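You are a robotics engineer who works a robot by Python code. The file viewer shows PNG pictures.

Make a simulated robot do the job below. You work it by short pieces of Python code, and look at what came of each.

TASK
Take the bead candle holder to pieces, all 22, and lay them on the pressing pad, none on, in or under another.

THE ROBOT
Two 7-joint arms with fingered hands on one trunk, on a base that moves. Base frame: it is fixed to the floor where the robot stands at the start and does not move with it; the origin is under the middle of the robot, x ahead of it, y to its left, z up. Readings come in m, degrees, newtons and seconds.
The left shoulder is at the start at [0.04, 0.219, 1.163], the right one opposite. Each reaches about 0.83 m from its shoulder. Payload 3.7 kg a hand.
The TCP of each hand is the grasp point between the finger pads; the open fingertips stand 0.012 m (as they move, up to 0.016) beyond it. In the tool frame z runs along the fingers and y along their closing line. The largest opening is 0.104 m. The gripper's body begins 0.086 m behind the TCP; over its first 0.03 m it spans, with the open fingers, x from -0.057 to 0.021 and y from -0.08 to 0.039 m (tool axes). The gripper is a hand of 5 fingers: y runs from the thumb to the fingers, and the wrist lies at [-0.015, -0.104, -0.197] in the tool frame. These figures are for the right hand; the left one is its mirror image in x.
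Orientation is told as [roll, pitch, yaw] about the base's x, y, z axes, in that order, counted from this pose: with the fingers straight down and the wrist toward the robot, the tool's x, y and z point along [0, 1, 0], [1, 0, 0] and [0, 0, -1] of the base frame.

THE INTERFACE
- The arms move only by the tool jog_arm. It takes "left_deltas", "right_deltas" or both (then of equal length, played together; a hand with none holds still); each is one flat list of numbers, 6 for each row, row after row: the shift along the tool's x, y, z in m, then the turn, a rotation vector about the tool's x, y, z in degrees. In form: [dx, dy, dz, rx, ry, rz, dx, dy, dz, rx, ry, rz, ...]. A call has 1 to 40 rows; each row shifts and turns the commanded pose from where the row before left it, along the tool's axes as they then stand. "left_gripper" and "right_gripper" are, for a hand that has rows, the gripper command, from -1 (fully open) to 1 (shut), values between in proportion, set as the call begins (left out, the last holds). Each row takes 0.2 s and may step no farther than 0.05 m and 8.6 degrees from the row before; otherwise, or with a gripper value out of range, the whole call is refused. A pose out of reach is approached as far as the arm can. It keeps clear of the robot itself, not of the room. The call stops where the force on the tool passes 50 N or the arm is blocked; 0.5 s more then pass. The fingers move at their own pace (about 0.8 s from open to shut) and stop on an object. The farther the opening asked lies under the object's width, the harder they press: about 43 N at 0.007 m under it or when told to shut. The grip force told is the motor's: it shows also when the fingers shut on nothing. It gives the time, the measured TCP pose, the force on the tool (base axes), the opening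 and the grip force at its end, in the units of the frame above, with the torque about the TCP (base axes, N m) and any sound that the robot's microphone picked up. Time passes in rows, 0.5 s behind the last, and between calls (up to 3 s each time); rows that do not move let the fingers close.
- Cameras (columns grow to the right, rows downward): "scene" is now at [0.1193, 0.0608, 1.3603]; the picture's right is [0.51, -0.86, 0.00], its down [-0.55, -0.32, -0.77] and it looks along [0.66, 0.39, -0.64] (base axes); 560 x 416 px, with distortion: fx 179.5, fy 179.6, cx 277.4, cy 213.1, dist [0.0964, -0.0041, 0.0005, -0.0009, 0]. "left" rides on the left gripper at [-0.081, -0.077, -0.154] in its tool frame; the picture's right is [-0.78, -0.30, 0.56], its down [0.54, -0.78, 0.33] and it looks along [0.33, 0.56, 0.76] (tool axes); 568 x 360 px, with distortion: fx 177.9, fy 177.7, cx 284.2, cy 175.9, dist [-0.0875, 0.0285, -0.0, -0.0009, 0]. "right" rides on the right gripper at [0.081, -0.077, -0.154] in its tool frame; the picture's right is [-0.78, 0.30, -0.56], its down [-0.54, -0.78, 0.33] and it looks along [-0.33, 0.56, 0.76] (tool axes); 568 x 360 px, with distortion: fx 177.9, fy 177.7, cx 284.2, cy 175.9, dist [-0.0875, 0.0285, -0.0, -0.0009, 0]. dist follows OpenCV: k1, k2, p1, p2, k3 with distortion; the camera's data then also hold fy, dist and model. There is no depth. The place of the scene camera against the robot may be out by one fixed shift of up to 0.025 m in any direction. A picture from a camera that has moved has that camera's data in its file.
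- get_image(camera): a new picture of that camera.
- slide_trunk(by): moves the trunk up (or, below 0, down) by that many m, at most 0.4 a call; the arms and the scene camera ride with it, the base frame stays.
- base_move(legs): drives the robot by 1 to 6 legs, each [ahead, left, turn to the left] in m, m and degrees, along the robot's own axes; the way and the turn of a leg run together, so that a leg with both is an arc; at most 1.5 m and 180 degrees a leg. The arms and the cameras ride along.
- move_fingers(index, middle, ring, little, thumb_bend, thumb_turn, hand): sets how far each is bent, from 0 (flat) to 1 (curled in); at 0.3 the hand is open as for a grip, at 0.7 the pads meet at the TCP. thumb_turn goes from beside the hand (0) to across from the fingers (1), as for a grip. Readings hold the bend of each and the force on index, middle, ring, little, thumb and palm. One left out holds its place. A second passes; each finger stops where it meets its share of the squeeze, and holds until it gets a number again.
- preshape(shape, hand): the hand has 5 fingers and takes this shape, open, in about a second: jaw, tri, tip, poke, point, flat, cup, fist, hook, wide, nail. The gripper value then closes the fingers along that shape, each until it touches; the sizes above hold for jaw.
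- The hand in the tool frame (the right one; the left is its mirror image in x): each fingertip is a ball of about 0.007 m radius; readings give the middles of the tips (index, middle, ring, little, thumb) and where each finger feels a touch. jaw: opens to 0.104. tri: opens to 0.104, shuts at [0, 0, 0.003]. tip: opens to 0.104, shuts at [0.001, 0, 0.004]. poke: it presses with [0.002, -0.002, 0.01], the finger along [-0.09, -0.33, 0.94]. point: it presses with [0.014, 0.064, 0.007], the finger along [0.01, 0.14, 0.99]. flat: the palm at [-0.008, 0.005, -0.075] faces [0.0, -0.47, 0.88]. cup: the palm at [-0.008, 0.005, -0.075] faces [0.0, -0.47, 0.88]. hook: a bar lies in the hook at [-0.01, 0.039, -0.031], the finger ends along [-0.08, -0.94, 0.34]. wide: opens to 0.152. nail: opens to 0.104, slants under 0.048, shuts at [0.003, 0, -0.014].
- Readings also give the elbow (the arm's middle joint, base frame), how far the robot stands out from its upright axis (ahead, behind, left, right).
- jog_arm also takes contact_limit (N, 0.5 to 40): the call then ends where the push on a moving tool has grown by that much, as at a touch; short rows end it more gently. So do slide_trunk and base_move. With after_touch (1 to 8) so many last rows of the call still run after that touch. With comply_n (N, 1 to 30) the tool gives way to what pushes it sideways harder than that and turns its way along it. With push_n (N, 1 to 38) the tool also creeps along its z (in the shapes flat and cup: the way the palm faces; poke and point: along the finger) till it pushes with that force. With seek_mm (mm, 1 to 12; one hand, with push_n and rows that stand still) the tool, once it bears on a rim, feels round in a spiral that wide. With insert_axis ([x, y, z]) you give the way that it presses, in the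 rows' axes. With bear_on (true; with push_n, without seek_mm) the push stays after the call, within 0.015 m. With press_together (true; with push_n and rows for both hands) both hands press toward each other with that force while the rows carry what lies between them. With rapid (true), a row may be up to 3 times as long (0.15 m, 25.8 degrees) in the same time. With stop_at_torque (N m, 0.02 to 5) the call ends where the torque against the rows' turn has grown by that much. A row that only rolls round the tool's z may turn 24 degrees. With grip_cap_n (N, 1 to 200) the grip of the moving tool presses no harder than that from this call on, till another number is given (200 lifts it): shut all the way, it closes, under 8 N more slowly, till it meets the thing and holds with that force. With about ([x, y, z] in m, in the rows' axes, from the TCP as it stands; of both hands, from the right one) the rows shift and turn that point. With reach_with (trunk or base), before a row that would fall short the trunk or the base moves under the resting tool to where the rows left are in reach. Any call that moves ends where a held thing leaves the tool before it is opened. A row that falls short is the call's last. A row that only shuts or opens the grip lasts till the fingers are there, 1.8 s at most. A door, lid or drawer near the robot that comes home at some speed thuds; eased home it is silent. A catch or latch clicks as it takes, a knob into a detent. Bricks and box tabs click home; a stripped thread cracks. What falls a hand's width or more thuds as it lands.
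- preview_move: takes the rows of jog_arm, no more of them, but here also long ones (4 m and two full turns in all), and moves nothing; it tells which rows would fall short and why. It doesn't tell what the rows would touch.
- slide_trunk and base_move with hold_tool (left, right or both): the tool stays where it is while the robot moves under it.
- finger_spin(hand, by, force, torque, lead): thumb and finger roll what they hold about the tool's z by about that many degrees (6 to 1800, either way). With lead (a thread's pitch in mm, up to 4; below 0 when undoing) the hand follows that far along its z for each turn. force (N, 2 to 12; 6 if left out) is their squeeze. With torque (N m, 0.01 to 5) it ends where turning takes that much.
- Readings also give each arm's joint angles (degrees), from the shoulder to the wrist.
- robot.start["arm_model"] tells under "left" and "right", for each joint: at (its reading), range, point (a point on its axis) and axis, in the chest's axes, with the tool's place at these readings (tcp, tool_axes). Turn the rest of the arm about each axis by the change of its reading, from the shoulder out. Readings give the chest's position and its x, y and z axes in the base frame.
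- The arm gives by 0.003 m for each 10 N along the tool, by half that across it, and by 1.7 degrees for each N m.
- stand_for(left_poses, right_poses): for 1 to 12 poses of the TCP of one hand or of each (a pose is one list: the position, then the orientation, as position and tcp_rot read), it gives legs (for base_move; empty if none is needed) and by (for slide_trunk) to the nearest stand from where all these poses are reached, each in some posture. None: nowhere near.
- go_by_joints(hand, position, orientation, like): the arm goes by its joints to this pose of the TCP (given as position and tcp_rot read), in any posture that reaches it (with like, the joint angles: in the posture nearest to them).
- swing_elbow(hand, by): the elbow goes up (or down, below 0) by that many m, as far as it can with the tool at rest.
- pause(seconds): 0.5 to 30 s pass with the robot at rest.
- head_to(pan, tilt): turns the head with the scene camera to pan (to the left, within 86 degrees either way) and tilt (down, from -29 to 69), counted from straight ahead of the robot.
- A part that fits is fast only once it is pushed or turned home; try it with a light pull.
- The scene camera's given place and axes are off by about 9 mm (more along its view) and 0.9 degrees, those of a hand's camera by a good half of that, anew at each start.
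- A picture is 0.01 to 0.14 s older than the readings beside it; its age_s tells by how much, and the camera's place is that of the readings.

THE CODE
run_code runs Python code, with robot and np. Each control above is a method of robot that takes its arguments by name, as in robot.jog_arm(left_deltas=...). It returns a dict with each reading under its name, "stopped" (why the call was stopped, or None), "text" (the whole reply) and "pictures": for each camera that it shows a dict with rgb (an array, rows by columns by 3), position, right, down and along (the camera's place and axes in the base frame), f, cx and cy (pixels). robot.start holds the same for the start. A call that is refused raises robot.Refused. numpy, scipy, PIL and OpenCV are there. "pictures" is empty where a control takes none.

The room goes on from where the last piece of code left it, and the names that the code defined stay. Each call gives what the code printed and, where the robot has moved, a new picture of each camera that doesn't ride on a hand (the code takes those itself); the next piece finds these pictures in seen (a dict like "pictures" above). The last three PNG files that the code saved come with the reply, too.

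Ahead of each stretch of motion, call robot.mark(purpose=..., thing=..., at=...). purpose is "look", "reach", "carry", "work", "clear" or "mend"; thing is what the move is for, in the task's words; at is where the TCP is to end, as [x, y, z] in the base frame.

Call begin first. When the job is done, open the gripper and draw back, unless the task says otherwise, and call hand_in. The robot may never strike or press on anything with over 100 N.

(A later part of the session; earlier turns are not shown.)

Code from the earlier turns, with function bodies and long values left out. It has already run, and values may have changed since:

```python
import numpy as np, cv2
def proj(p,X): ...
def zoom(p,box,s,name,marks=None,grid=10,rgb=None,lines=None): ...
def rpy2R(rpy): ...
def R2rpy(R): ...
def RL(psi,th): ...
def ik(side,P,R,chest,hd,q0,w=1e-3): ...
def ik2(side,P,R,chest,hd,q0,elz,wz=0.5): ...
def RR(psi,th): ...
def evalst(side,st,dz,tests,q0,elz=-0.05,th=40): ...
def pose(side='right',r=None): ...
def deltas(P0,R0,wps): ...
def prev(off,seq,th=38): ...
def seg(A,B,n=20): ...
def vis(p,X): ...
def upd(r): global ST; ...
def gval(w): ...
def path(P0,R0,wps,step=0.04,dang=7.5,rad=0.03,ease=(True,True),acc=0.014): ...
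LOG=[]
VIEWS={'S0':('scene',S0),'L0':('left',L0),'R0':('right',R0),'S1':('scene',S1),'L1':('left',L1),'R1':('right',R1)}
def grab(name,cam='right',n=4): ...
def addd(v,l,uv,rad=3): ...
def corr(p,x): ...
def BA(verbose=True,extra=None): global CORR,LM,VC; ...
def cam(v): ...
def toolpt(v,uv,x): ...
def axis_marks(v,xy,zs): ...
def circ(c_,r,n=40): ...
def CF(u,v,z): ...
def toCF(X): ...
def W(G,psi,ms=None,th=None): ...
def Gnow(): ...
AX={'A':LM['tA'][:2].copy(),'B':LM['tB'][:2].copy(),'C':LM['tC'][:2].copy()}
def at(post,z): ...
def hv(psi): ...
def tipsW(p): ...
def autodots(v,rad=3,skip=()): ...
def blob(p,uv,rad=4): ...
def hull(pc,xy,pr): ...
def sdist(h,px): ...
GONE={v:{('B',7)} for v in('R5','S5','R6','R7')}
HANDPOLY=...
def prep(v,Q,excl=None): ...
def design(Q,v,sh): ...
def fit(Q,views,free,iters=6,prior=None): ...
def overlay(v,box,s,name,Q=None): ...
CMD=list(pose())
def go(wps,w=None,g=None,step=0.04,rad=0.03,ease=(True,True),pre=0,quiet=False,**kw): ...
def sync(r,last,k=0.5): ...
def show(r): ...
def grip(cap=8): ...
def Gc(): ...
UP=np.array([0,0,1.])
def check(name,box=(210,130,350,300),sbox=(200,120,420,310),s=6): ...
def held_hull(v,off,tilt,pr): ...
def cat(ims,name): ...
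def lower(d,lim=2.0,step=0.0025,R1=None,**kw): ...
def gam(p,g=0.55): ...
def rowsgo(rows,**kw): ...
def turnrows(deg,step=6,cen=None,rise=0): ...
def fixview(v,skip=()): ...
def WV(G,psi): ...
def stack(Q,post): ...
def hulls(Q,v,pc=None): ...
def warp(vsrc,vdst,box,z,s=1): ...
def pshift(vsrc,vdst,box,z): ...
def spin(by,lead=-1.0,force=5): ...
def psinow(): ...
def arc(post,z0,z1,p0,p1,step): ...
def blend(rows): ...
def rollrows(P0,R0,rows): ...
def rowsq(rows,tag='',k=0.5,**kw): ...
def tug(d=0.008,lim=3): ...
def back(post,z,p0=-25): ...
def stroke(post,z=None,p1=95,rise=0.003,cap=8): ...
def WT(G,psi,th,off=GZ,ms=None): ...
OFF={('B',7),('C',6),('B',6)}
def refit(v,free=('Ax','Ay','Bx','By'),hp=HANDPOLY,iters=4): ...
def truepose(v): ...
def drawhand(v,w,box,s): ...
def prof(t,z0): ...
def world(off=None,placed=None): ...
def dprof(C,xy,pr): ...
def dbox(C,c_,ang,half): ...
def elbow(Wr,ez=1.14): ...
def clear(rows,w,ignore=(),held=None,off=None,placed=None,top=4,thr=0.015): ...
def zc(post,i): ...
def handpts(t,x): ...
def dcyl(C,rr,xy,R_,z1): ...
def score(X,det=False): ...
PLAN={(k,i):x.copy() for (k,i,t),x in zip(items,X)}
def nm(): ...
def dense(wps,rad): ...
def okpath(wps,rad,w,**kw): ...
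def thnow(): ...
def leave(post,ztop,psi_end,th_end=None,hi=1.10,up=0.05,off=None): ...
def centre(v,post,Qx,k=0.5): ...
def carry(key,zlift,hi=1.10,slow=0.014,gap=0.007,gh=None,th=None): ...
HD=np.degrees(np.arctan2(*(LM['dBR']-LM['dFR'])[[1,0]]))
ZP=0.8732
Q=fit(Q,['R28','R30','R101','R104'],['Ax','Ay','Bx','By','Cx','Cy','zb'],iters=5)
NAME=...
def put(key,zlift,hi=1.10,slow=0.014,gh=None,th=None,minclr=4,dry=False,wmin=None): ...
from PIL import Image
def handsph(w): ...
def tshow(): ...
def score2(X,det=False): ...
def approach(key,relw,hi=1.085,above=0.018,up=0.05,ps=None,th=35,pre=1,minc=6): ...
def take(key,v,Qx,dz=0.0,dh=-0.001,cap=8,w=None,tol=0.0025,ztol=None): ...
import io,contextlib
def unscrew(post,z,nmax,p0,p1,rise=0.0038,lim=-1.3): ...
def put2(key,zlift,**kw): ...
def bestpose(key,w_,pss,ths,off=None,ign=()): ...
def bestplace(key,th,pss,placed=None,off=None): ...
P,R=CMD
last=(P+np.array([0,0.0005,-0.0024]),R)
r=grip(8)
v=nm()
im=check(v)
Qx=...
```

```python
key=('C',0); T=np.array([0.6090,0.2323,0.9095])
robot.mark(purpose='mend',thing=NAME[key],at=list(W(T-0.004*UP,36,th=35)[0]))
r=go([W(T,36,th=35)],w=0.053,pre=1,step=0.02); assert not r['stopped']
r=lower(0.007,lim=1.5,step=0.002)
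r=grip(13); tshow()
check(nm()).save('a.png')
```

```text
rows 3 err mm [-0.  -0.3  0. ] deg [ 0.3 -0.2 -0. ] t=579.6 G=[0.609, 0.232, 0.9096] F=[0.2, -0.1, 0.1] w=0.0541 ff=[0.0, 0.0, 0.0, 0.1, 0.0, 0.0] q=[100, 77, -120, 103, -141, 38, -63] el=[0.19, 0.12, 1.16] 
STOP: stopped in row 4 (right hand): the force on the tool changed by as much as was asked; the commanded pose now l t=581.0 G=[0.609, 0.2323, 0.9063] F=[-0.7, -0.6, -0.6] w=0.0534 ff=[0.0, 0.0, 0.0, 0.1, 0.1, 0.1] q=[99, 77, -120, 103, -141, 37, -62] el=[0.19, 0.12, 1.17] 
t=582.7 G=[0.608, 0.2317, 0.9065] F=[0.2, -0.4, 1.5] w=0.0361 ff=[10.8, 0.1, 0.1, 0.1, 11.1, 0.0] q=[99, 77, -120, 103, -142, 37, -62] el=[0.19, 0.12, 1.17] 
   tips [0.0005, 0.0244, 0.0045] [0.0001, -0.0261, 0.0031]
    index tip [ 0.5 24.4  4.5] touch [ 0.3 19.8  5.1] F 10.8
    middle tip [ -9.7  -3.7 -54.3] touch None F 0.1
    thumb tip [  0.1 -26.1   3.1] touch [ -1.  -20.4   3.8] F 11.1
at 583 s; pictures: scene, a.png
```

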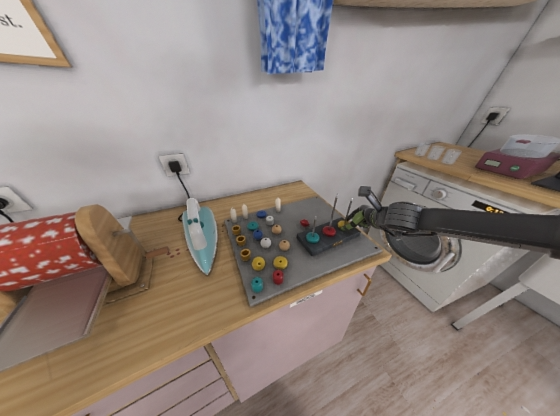

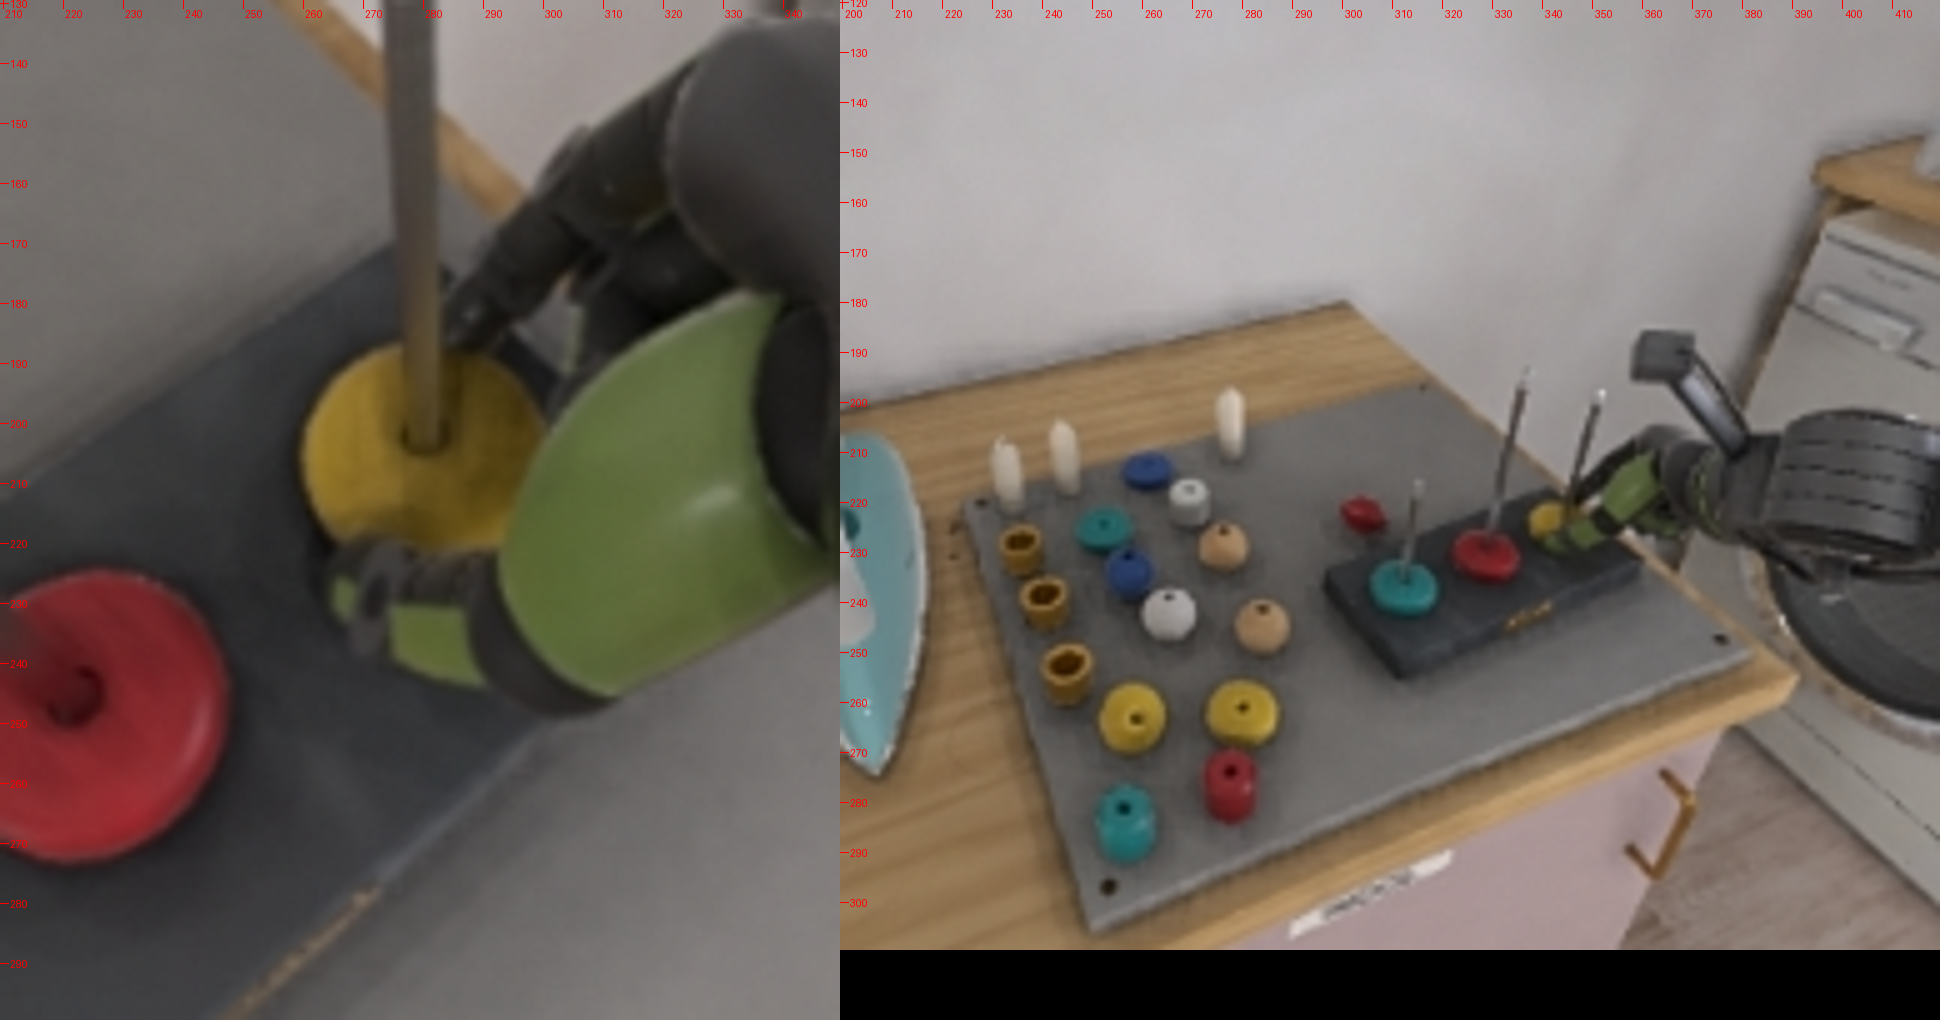

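```python
P,R=CMD; rows=[(P+UP*d,R) for d in (0.0015,0.0035,0.006,0.009,0.012,0.015)]; rows+=[rows[-1]]*2
r=upd(robot.jog_arm(right_deltas=deltas(P,R,rows),contact_limit=5)); LOG.append(r); sync(r,rows[-1],0.3); show(r); print(r.get('right_mean force'),r['stopped']); tshow()
check(nm()).save('a.png')
```

```text
t=584.4 G=[0.6075, 0.232, 0.9199] F=[-0.7, 0.1, -0.2] w=0.0356 ff=[10.5, 0.0, 0.0, 0.0, 10.7, 0.0] q=[101, 78, -119, 104, -139, 39, -65] el=[0.19, 0.12, 1.17] 
[-0.55, 0.55, -0.24] None
    index tip [ 0.5 24.4  4.5] touch [-0.2 20.2  5. ] F 10.5
    middle tip [ -8.9  -3.  -57.8] touch None F 0.0
    thumb tip [  0.1 -26.1   3.1] touch [ -1.2 -21.4   4.4] F 10.7
at 584 s; pictures: scene, a.png
```

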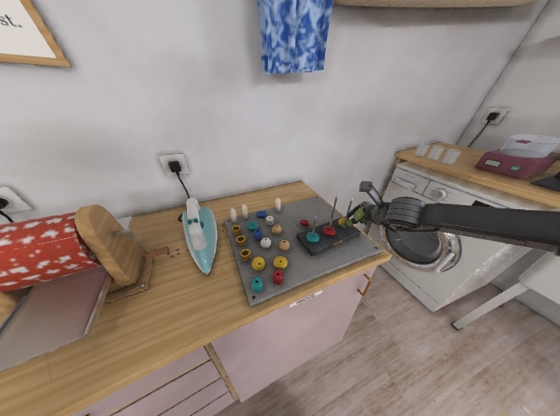

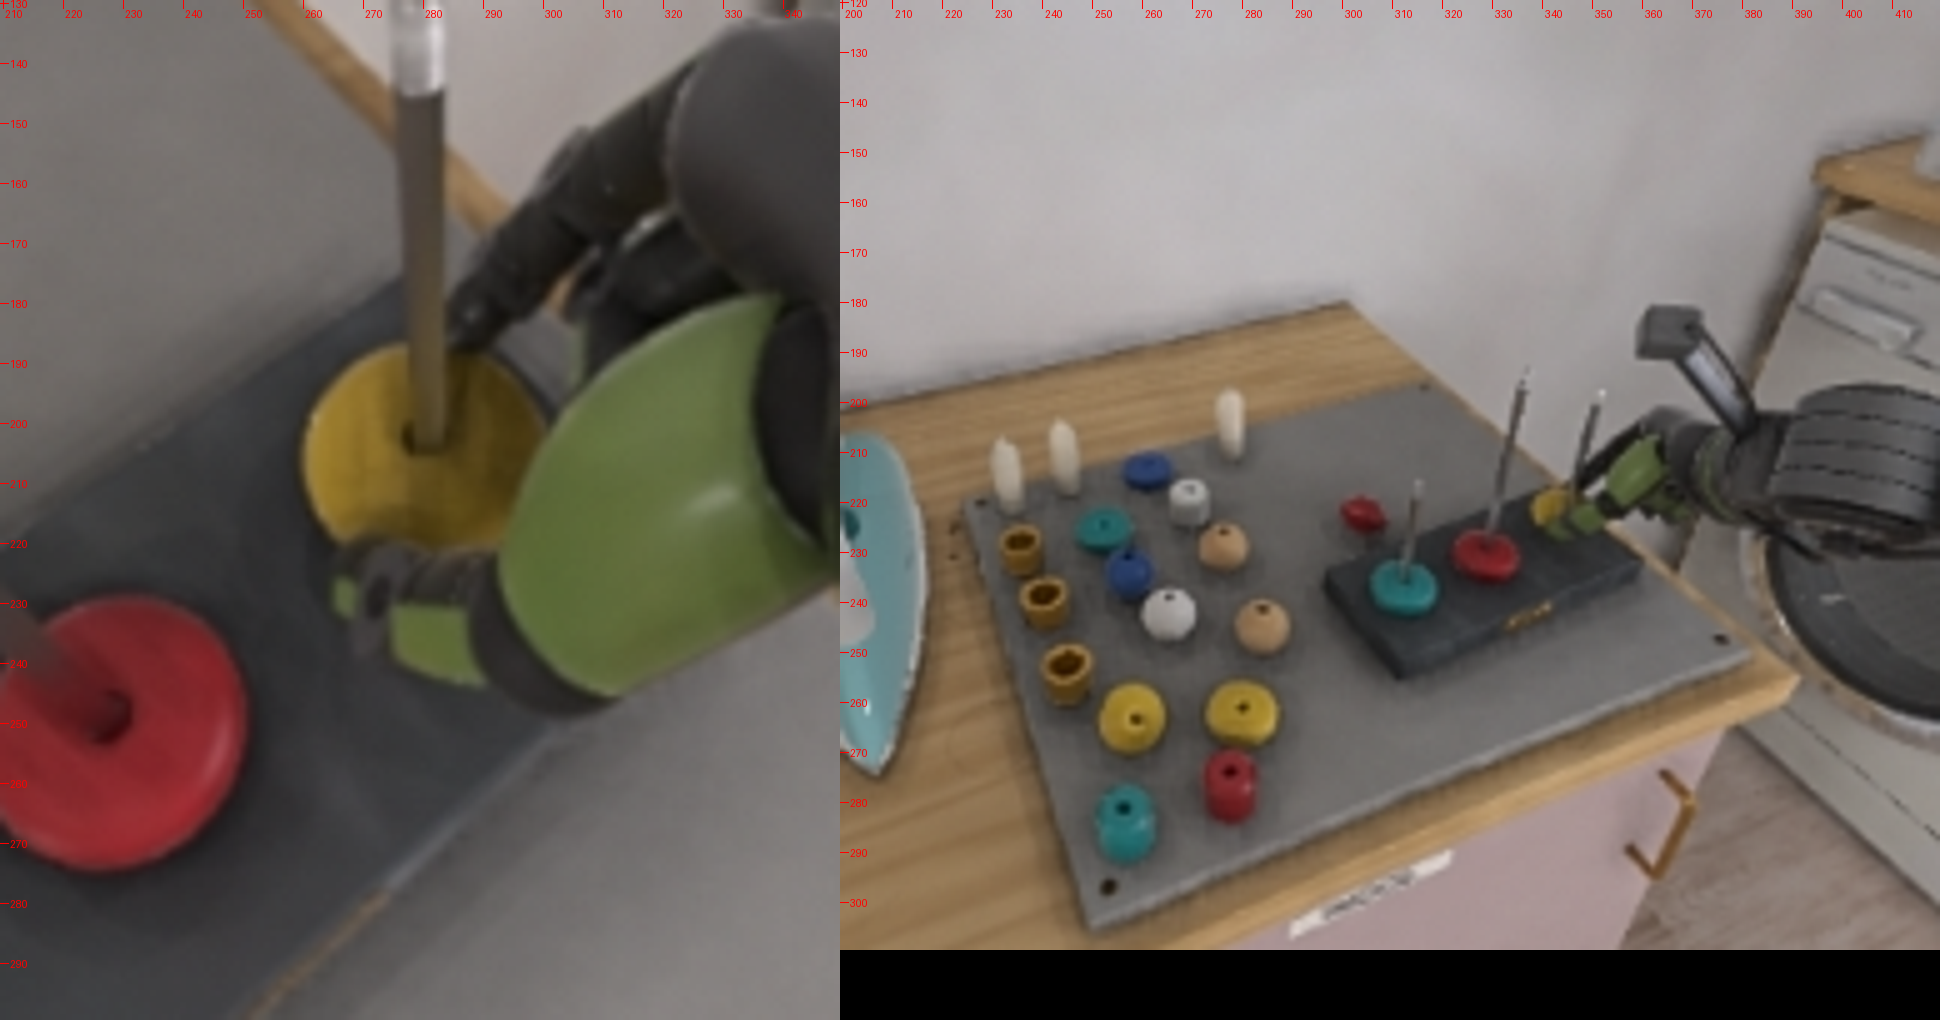

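```python
def discpos(p,chan=lambda a:a[...,0]-a[...,2]):
    a=p['rgb'].astype(float); m=chan(a)
    def edge(prof):
        lo,hi=np.percentile(prof,10),np.percentile(prof,90); t=np.clip((prof-lo)/(hi-lo),0,1); return (1-t).sum()
    left=254+edge(m[202:210,254:267].mean(0)); top=np.mean([181+edge(m[181:196,x]) for x in (268,269,270,271,272,287,288,289,290)])
    return round(left,2),round(top,2)
names=[n for n in VIEWS if n.startswith('R')][-5:]
for n in names: print(n,discpos(VIEWS[n][1]))
r=upd(robot.pause(seconds=1.5)); LOG.append(r); show(r); tshow()
print(discpos(grab('R'+nm(),n=3)))
```

```text
R158 (np.float64(261.09), np.float64(190.66))
R159 (np.float64(261.06), np.float64(189.65))
R160 (np.float64(264.02), np.float64(190.29))
R161 (np.float64(260.76), np.float64(189.71))
R162 (np.float64(260.86), np.float64(189.77))
t=585.9 G=[0.6078, 0.2317, 0.9201] F=[0.8, -0.1, 0.0] w=0.0356 ff=[10.5, 0.1, 0.1, 0.1, 10.5, 0.0] q=[101, 78, -119, 104, -138, 39, -65] el=[0.19, 0.12, 1.17] 
    index tip [ 0.5 24.4  4.5] touch [ 0.7 19.8  5. ] F 10.5
    middle tip [ -8.9  -3.  -57.8] touch None F 0.1
    thumb tip [  0.1 -26.1   3.1] touch [ -0.7 -21.3   3.9] F 10.5
(np.float64(260.87), np.float64(189.81))
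at 586 s; pictures: scene
```

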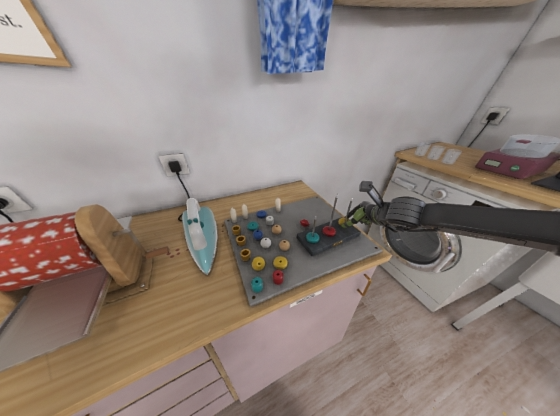

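```python
key=('C',0); T=CF(*PLAN[key][:2],ZP+0.015)
robot.mark(purpose='carry',thing=NAME[key],at=list(W(T,PLAN[key][2])[0]))
G=(Gc()+Gnow())/2; print(G)
r=go([W(np.r_[G[:2]-0.0004,1.012],36,0.010,th=35)],step=0.010); assert not r['stopped']; tshow()
v=nm(); check(v).save('a.png'); print(discpos(VIEWS['R'+v][1]))
```

```text
[0.60807163 0.23190259 0.92048778]
rows 10 err mm [0.7 0.9 0.1] deg [-0.1  0.  -0. ] t=588.4 G=[0.6084, 0.2324, 1.0121] F=[-1.2, -0.6, -0.7] w=0.0141 ff=[3.1, 0.0, 0.0, 0.0, 3.7, 0.0] q=[110, 80, -112, 106, -123, 51, -81] el=[0.17, 0.12, 1.18] 
    index tip [1.7 7.9 1.5] touch [0.9 3.1 1.8] F 3.1
    middle tip [ -9.1  -2.1 -58.9] touch None F 0.0
    thumb tip [ 1.3 -9.2  0.9] touch [ 2.7 -2.9  1.2] F 3.7
(np.float64(260.14), np.float64(189.04))
at 588 s; pictures: scene, a.png
```

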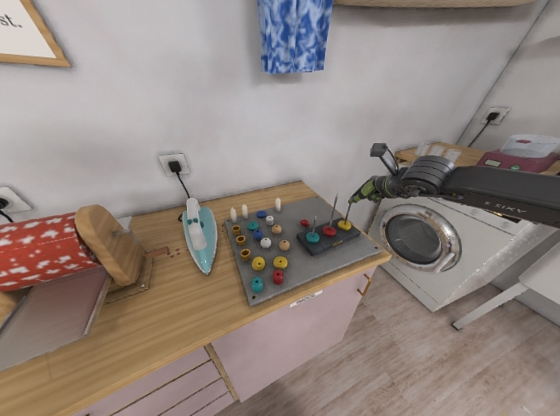

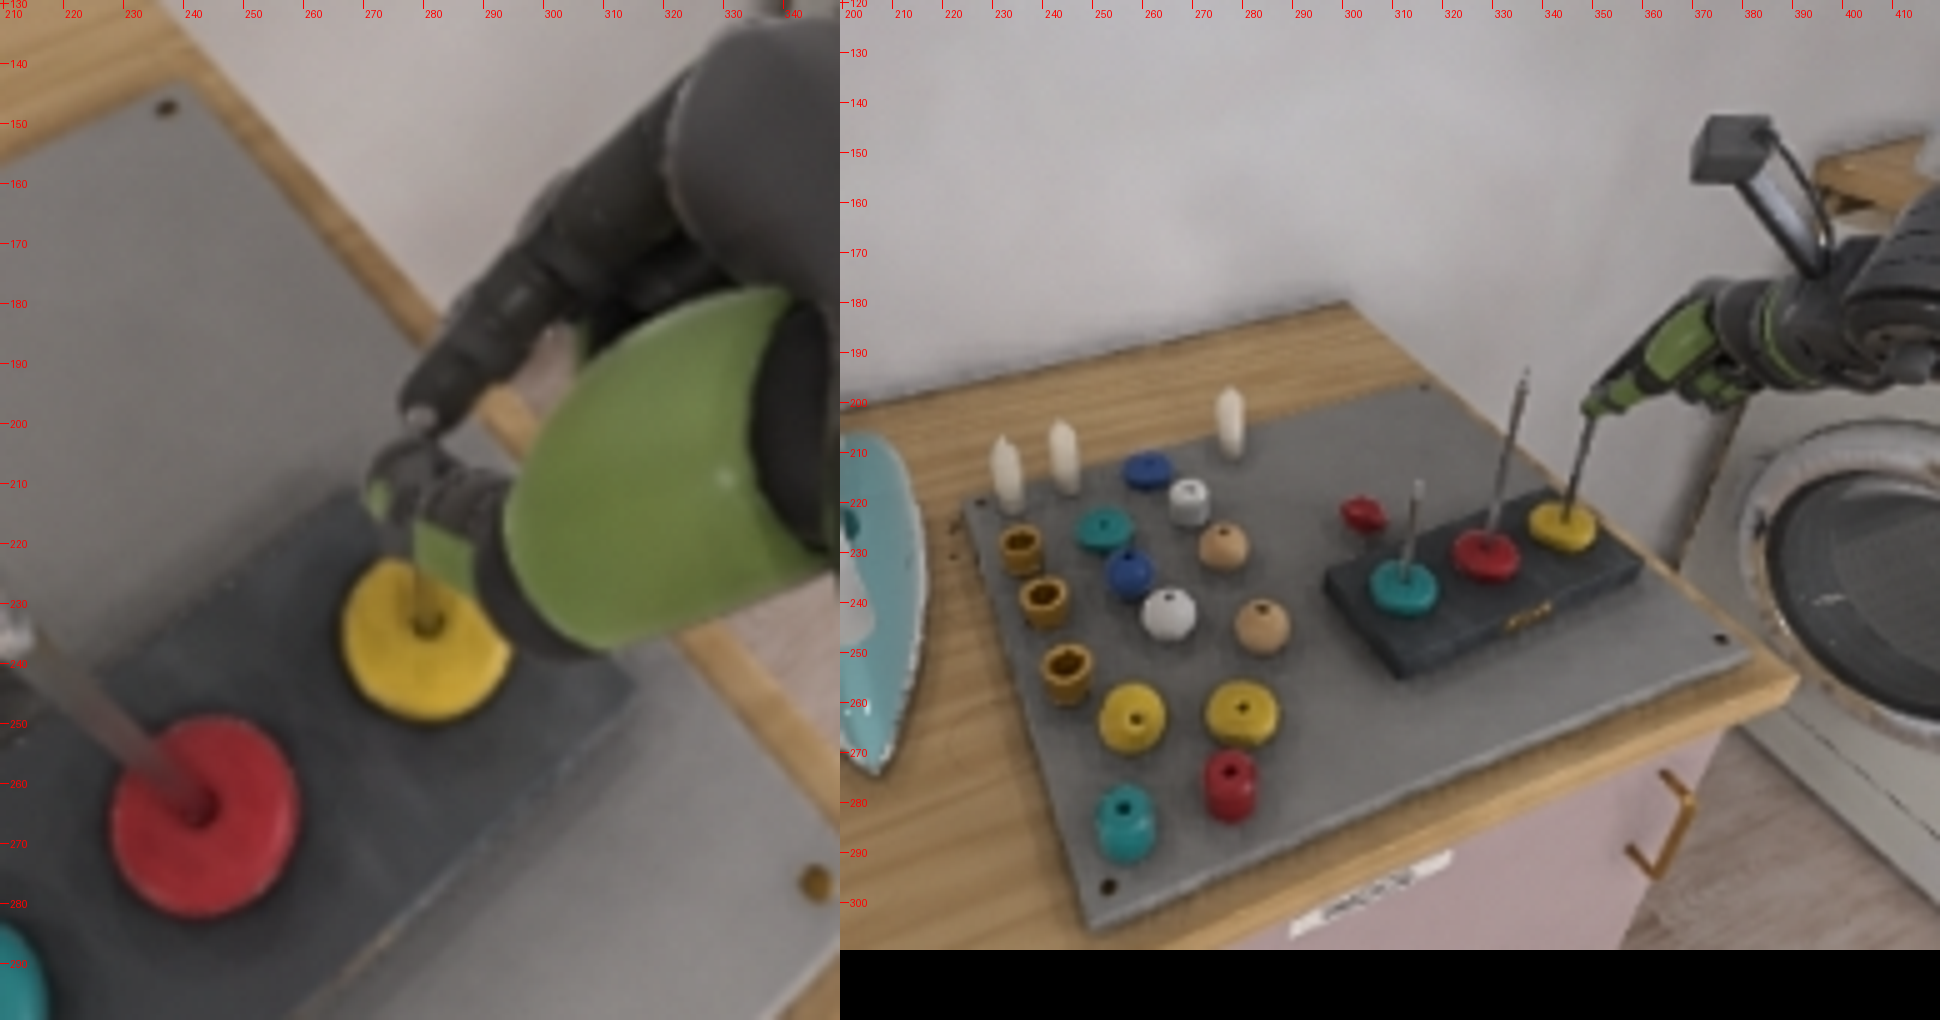

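```python
print(LOG[-1]['text'][-900:])
ims=[]
for n in ('R159','R161','R162','R160'):
    p=VIEWS[n][1]; ims.append(zoom(p,(264,105,294,165),16,None))
    pc=cam(n); print(n,[(z,proj(pc,at('C',z)).round(1).tolist()) for z in (1.0,1.005,1.01,1.015,1.021,1.025)])
im=Image.new('RGB',(sum(i.width for i in ims),ims[0].height)); x=0
for i in ims: im.paste(i,(x,0)); x+=i.width
im.save('a.png')
```

```text
, -0.6, -0.7]
right_torque: [-0.03, 0.01, 0.01]
right_width: 0.0141
right_gripper_force: 12.6
right_shape: tip
right_bend: [0.7, 1.0, 1.0, 1.0, 0.65, 1.0]
right_finger forces: [3.1, 0.0, 0.0, 0.0, 3.7, 0.0]
right_fingertips: [[0.0017, 0.0079, 0.0015], [-0.0091, -0.0021, -0.0589], [-0.0262, -0.0048, -0.0655], [-0.0373, -0.0046, -0.0699], [0.0013, -0.0092, 0.0009]]
right_touch: [[0.0009, 0.0031, 0.0018], -, -, -, [0.0027, -0.0029, 0.0012]]
right_joint angles: [110.4, 80.2, -111.6, 106.1, -122.9, 50.7, -80.6]
right_elbow: [0.1704, 0.1166, 1.1792]
right joints allow a turn about the tool's z of: [290.0, -30.0]
trunk travel left (down, up): [-0.398, 0.074]
robot x, y, heading: [0.0607, 0.6436, -0.1]
stands out: [0.568, 0.346, 0.561, 0.594]
chest position: [0.0588, 0.6459, 1.1611]
chest axes: [[1.0, 0.0033, -0.0002], [-0.0033, 1.0, 0.0004], [0.0002, -0.0004, 1.0]]
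head pan, tilt: [-18.1, 38.0]
R159 [(1.0, [276.7, 139.3]), (1.005, [276.4, 133.3]), (1.01, [276.2, 126.8]), (1.015, [275.9, 119.9]), (1.021, [275.5, 111.0]), (1.025, [275.2, 104.5])]
R161 [(1.0, [278.3, 136.8]), (1.005, [278.1, 130.8]), (1.01, [277.8, 124.3]), (1.015, [277.6, 117.3]), (1.021, [277.3, 108.3]), (1.025, [277.1, 101.8])]
R162 [(1.0, [279.5, 153.7]), (1.005, [279.4, 148.8]), (1.01, [279.2, 143.5]), (1.015, [279.1, 137.9]), (1.021, [278.9, 130.6]), (1.025, [278.7, 125.4])]
R160 [(1.0, [279.2, 163.9]), (1.005, [279.1, 159.7]), (1.01, [278.9, 155.2]), (1.015, [278.8, 150.4]), (1.021, [278.6, 144.2]), (1.025, [278.5, 139.9])]
at 588 s; pictures: a.png
```

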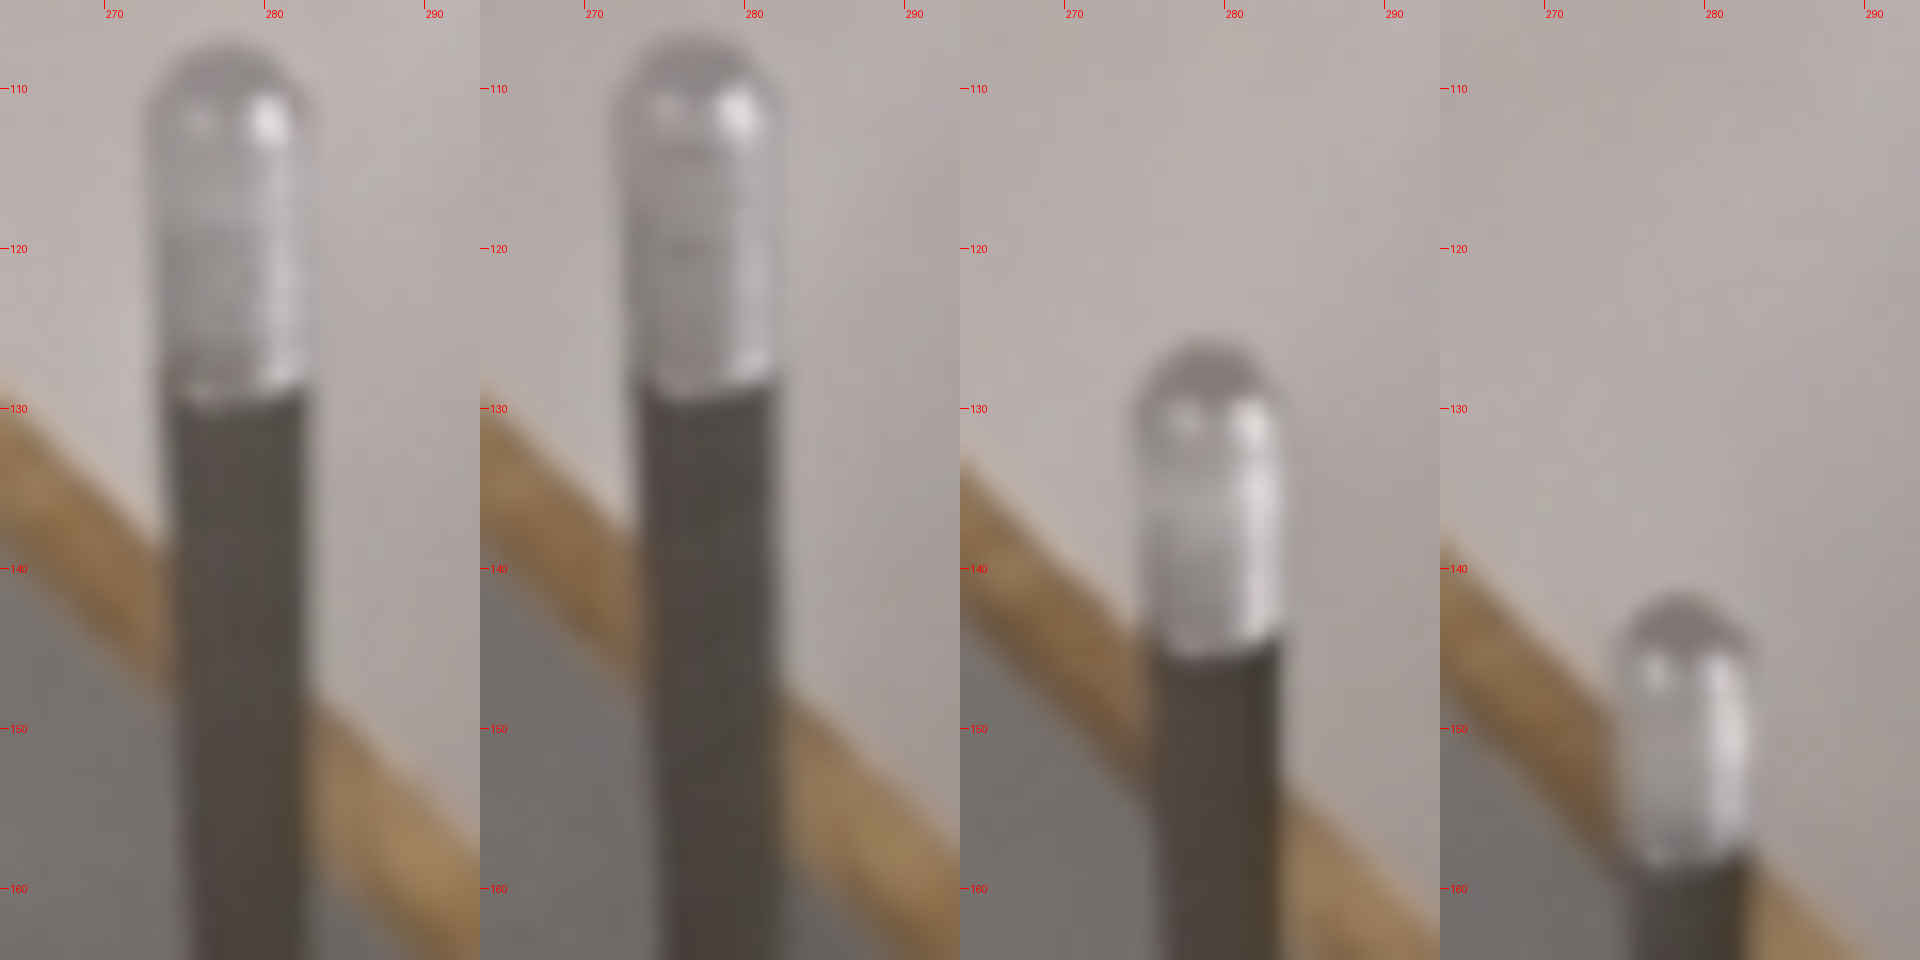

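```python
key=('C',0); T=np.array([0.6084,0.2320,0.9075])
robot.mark(purpose='mend',thing=NAME[key],at=list(W(T-0.004*UP,36,th=35)[0]))
r=go([W(T,36,th=35)],w=0.050,pre=1,step=0.025); assert not r['stopped']
down=list(CMD[1].T@np.array([0,0,-1.]))
try:
    r=upd(robot.jog_arm(right_deltas=[0]*6*5,push_n=7,insert_axis=down))
except robot.Refused as e:
    print('refused',e); r=upd(robot.jog_arm(right_deltas=[0]*6*5,push_n=7))
LOG.append(r); CMD[:]=list(pose()); show(r); print(r.get('right_mean force')); tshow(); print(r['text'][-400:])
```

```text
rows 7 err mm [-0.3  1.  -1.4] deg [-0.3  0.  -0. ] t=591.3 G=[0.6081, 0.233, 0.9061] F=[0.7, -0.8, 0.4] w=0.0494 ff=[0.0, 0.0, 0.1, 0.0, 0.0, 0.0] q=[98, 77, -118, 103, -142, 38, -62] el=[0.19, 0.12, 1.16] 
t=592.7 G=[0.6058, 0.2307, 0.9053] F=[-0.1, -2.4, 7.0] w=0.0495 ff=[0.9, 0.1, 0.0, 0.0, 6.3, 0.1] q=[97, 77, -118, 103, -142, 37, -62] el=[0.19, 0.12, 1.16] 
[-0.97, -1.11, 5.55]
    index tip [ 0.5 31.4  4. ] touch [-4.6 34.  10.7] F 0.9
    middle tip [ -8.6  -5.4 -48. ] touch None F 0.1
    thumb tip [  0.2 -32.2   3.1] touch [ -3.5 -35.1  11.1] F 6.3
.2, -62.4]
right_elbow: [0.1878, 0.1249, 1.1613]
right joints allow a turn about the tool's z of: [170.0, -170.0]
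trunk travel left (down, up): [-0.398, 0.074]
robot x, y, heading: [0.0607, 0.6435, -0.1]
stands out: [0.581, 0.346, 0.562, 0.591]
chest position: [0.0591, 0.6475, 1.1619]
chest axes: [[1.0, 0.0032, 0.0008], [-0.0032, 1.0, -0.0001], [-0.0008, 0.0001, 1.0]]
head pan, tilt: [-18.1, 38.0]
at 593 s; pictures: scene
```

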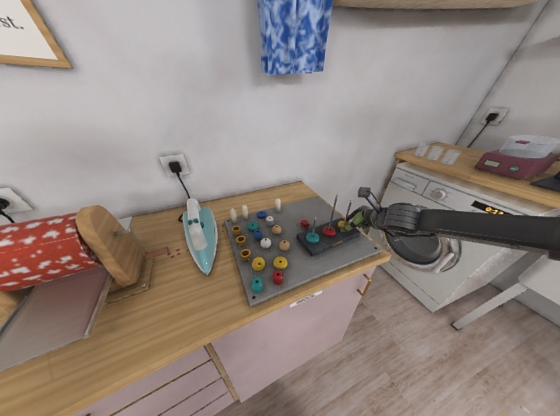

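```python
v=nm(); check(v).save('a.png'); print(discpos(VIEWS['R'+v][1]))
GONE['R'+v]=set(OFF); print(fixview('R'+v)); prep('R'+v,Q,HANDPOLY)
with contextlib.redirect_stdout(io.StringIO()): Qx=fit(Q,['R'+v],[a_+b_ for a_ in 'ABC' for b_ in 'xy'],iters=4)
print({a_:((np.array([Qx[a_+'x'],Qx[a_+'y']])-AX[a_])*1000).round(1).tolist() for a_ in 'ABC'}); centre('R'+v,'C',Qx)
pc=cam('R'+v); P,R=pose(); h=np.array([np.cos(np.radians(36+HD)),np.sin(np.radians(36+HD)),0])
G=P+R@np.array([0.0003,-0.0008,0.0037])-0.002*UP
print('left edge if centred',proj(pc,G+0.0224*h),'+1mm',proj(pc,G+0.0234*h))
```

```text
(np.float64(259.67), np.float64(188.71))
(['dBR'], array([ 0.4, -0. ,  0.1]))
{'A': [2.1, 1.1], 'B': [2.5, 0.6], 'C': [2.6, -0.1]}
   piece from pinch mm [5.6 1.8] aim-axis [1.4 0.2]
left edge if centred [261.43504414 199.95105357] +1mm [260.58934904 199.71172491]
at 593 s; pictures: a.png
```

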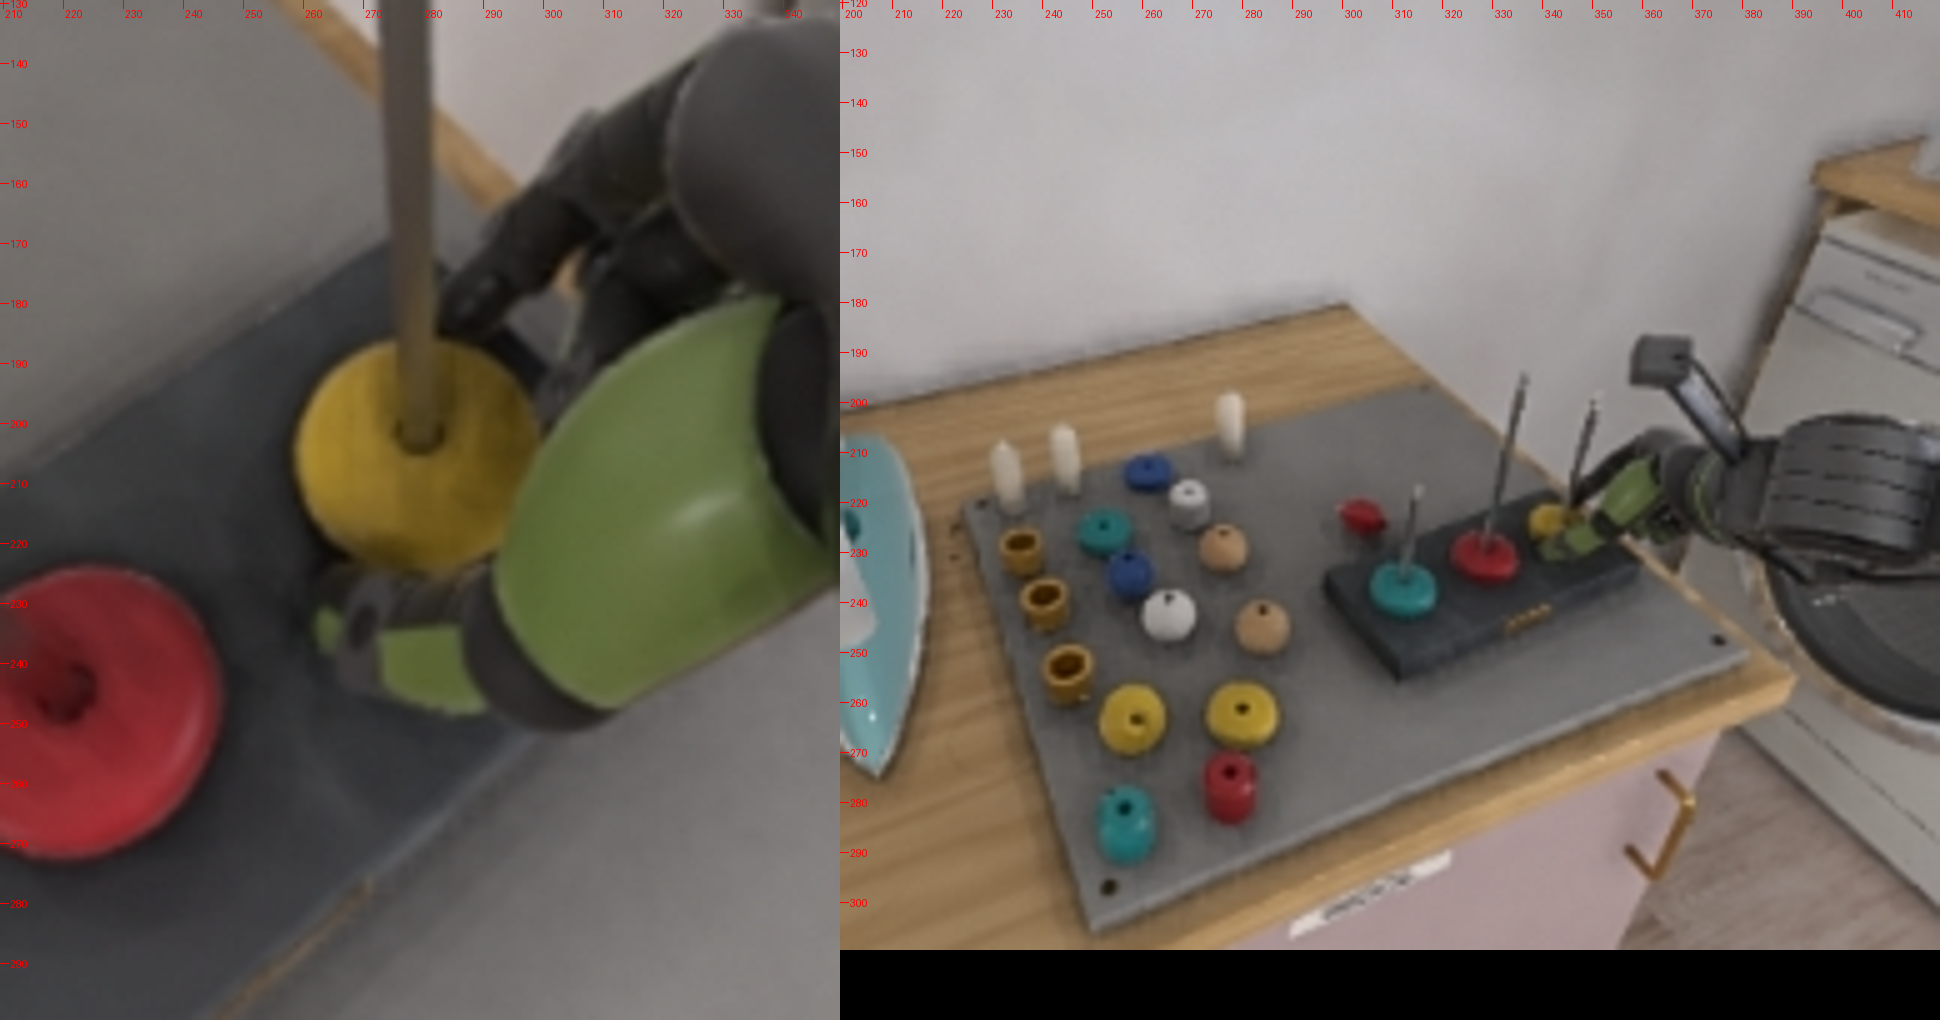

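```python
P,R=CMD; last=(P+0.0013*h,R)
r=upd(robot.jog_arm(right_deltas=deltas(P,R,[last]*6),right_gripper=1,grip_cap_n=16,push_n=9,insert_axis=down)); LOG.append(r); CMD[:]=list(pose()); show(r); print(r.get('right_mean force')); tshow()
v=nm(); check(v).save('a.png'); print(discpos(VIEWS['R'+v][1]))
```

```text
t=594.4 G=[0.6079, 0.2331, 0.9043] F=[-0.9, -0.8, 8.6] w=0.0374 ff=[15.6, 0.0, 0.0, 0.0, 18.2, 0.1] q=[97, 77, -118, 103, -142, 37, -62] el=[0.19, 0.13, 1.17] 
[-2.74, -1.09, 8.86]
    index tip [ 0.6 24.9  4.5] touch [-0.1 21.6  3.8] F 15.6
    middle tip [ -8.4  -3.8 -50.5] touch None F 0.0
    thumb tip [  1.4 -25.7   3.4] touch [  1.3 -22.8   6. ] F 18.2
(np.float64(260.93), np.float64(188.31))
at 594 s; pictures: scene, a.png
```

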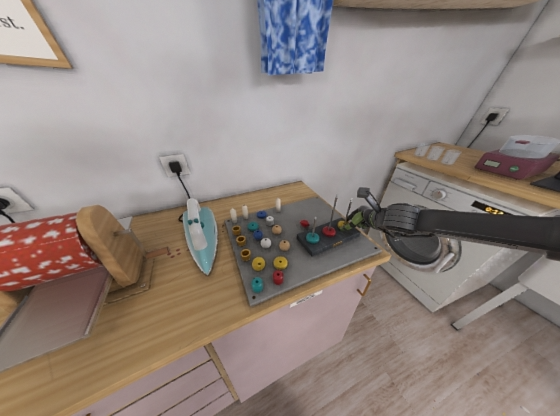

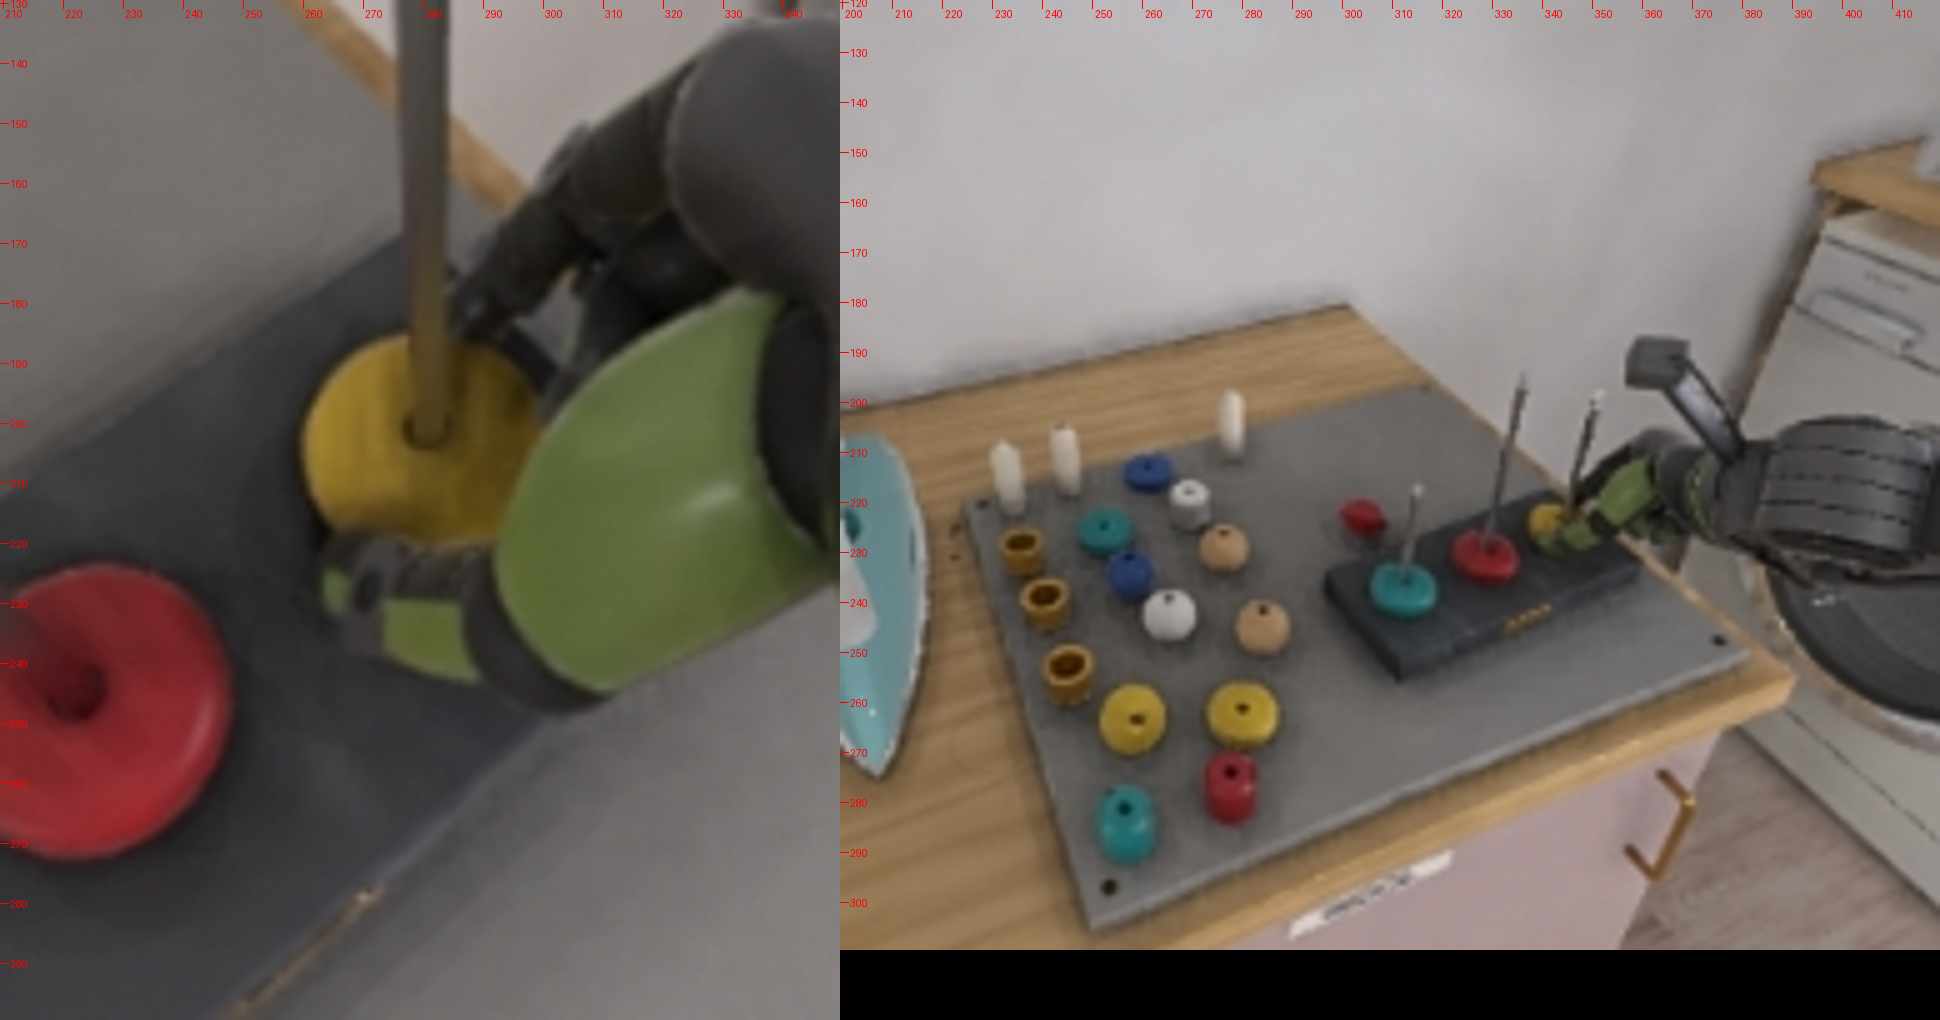

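```python
key=('C',0); T=CF(*PLAN[key][:2],ZP+0.015)
robot.mark(purpose='carry',thing=NAME[key],at=list(W(T,PLAN[key][2])[0]))
P,R=CMD; rows=[(P+UP*d-h*0.0009*min(1,d/0.005),R) for d in (0.002,0.005,0.009,0.014,0.020,0.026,0.030)]; rows+=[rows[-1]]*2
r=upd(robot.jog_arm(right_deltas=deltas(P,R,rows))); LOG.append(r); CMD[:]=list(pose()); show(r); print(r.get('right_mean force'),r['stopped']); tshow()
v=nm(); check(v).save('a.png'); print(discpos(VIEWS['R'+v][1]))
```

```text
t=596.4 G=[0.6077, 0.2321, 0.9302] F=[-0.7, 0.9, -0.8] w=0.0368 ff=[6.4, 0.1, 0.0, 0.0, 6.4, 0.0] q=[100, 78, -116, 104, -137, 40, -68] el=[0.18, 0.12, 1.17] 
[0.14, 0.16, -0.21] None
    index tip [-0.4 25.   3.7] touch [-0.8 21.6  4.2] F 6.4
    middle tip [ -8.   -2.7 -59.4] touch None F 0.1
    thumb tip [  1.5 -27.    2.7] touch [ -0.2 -21.1   5.9] F 6.4
(np.float64(261.12), np.float64(189.35))
at 596 s; pictures: scene, a.png
```

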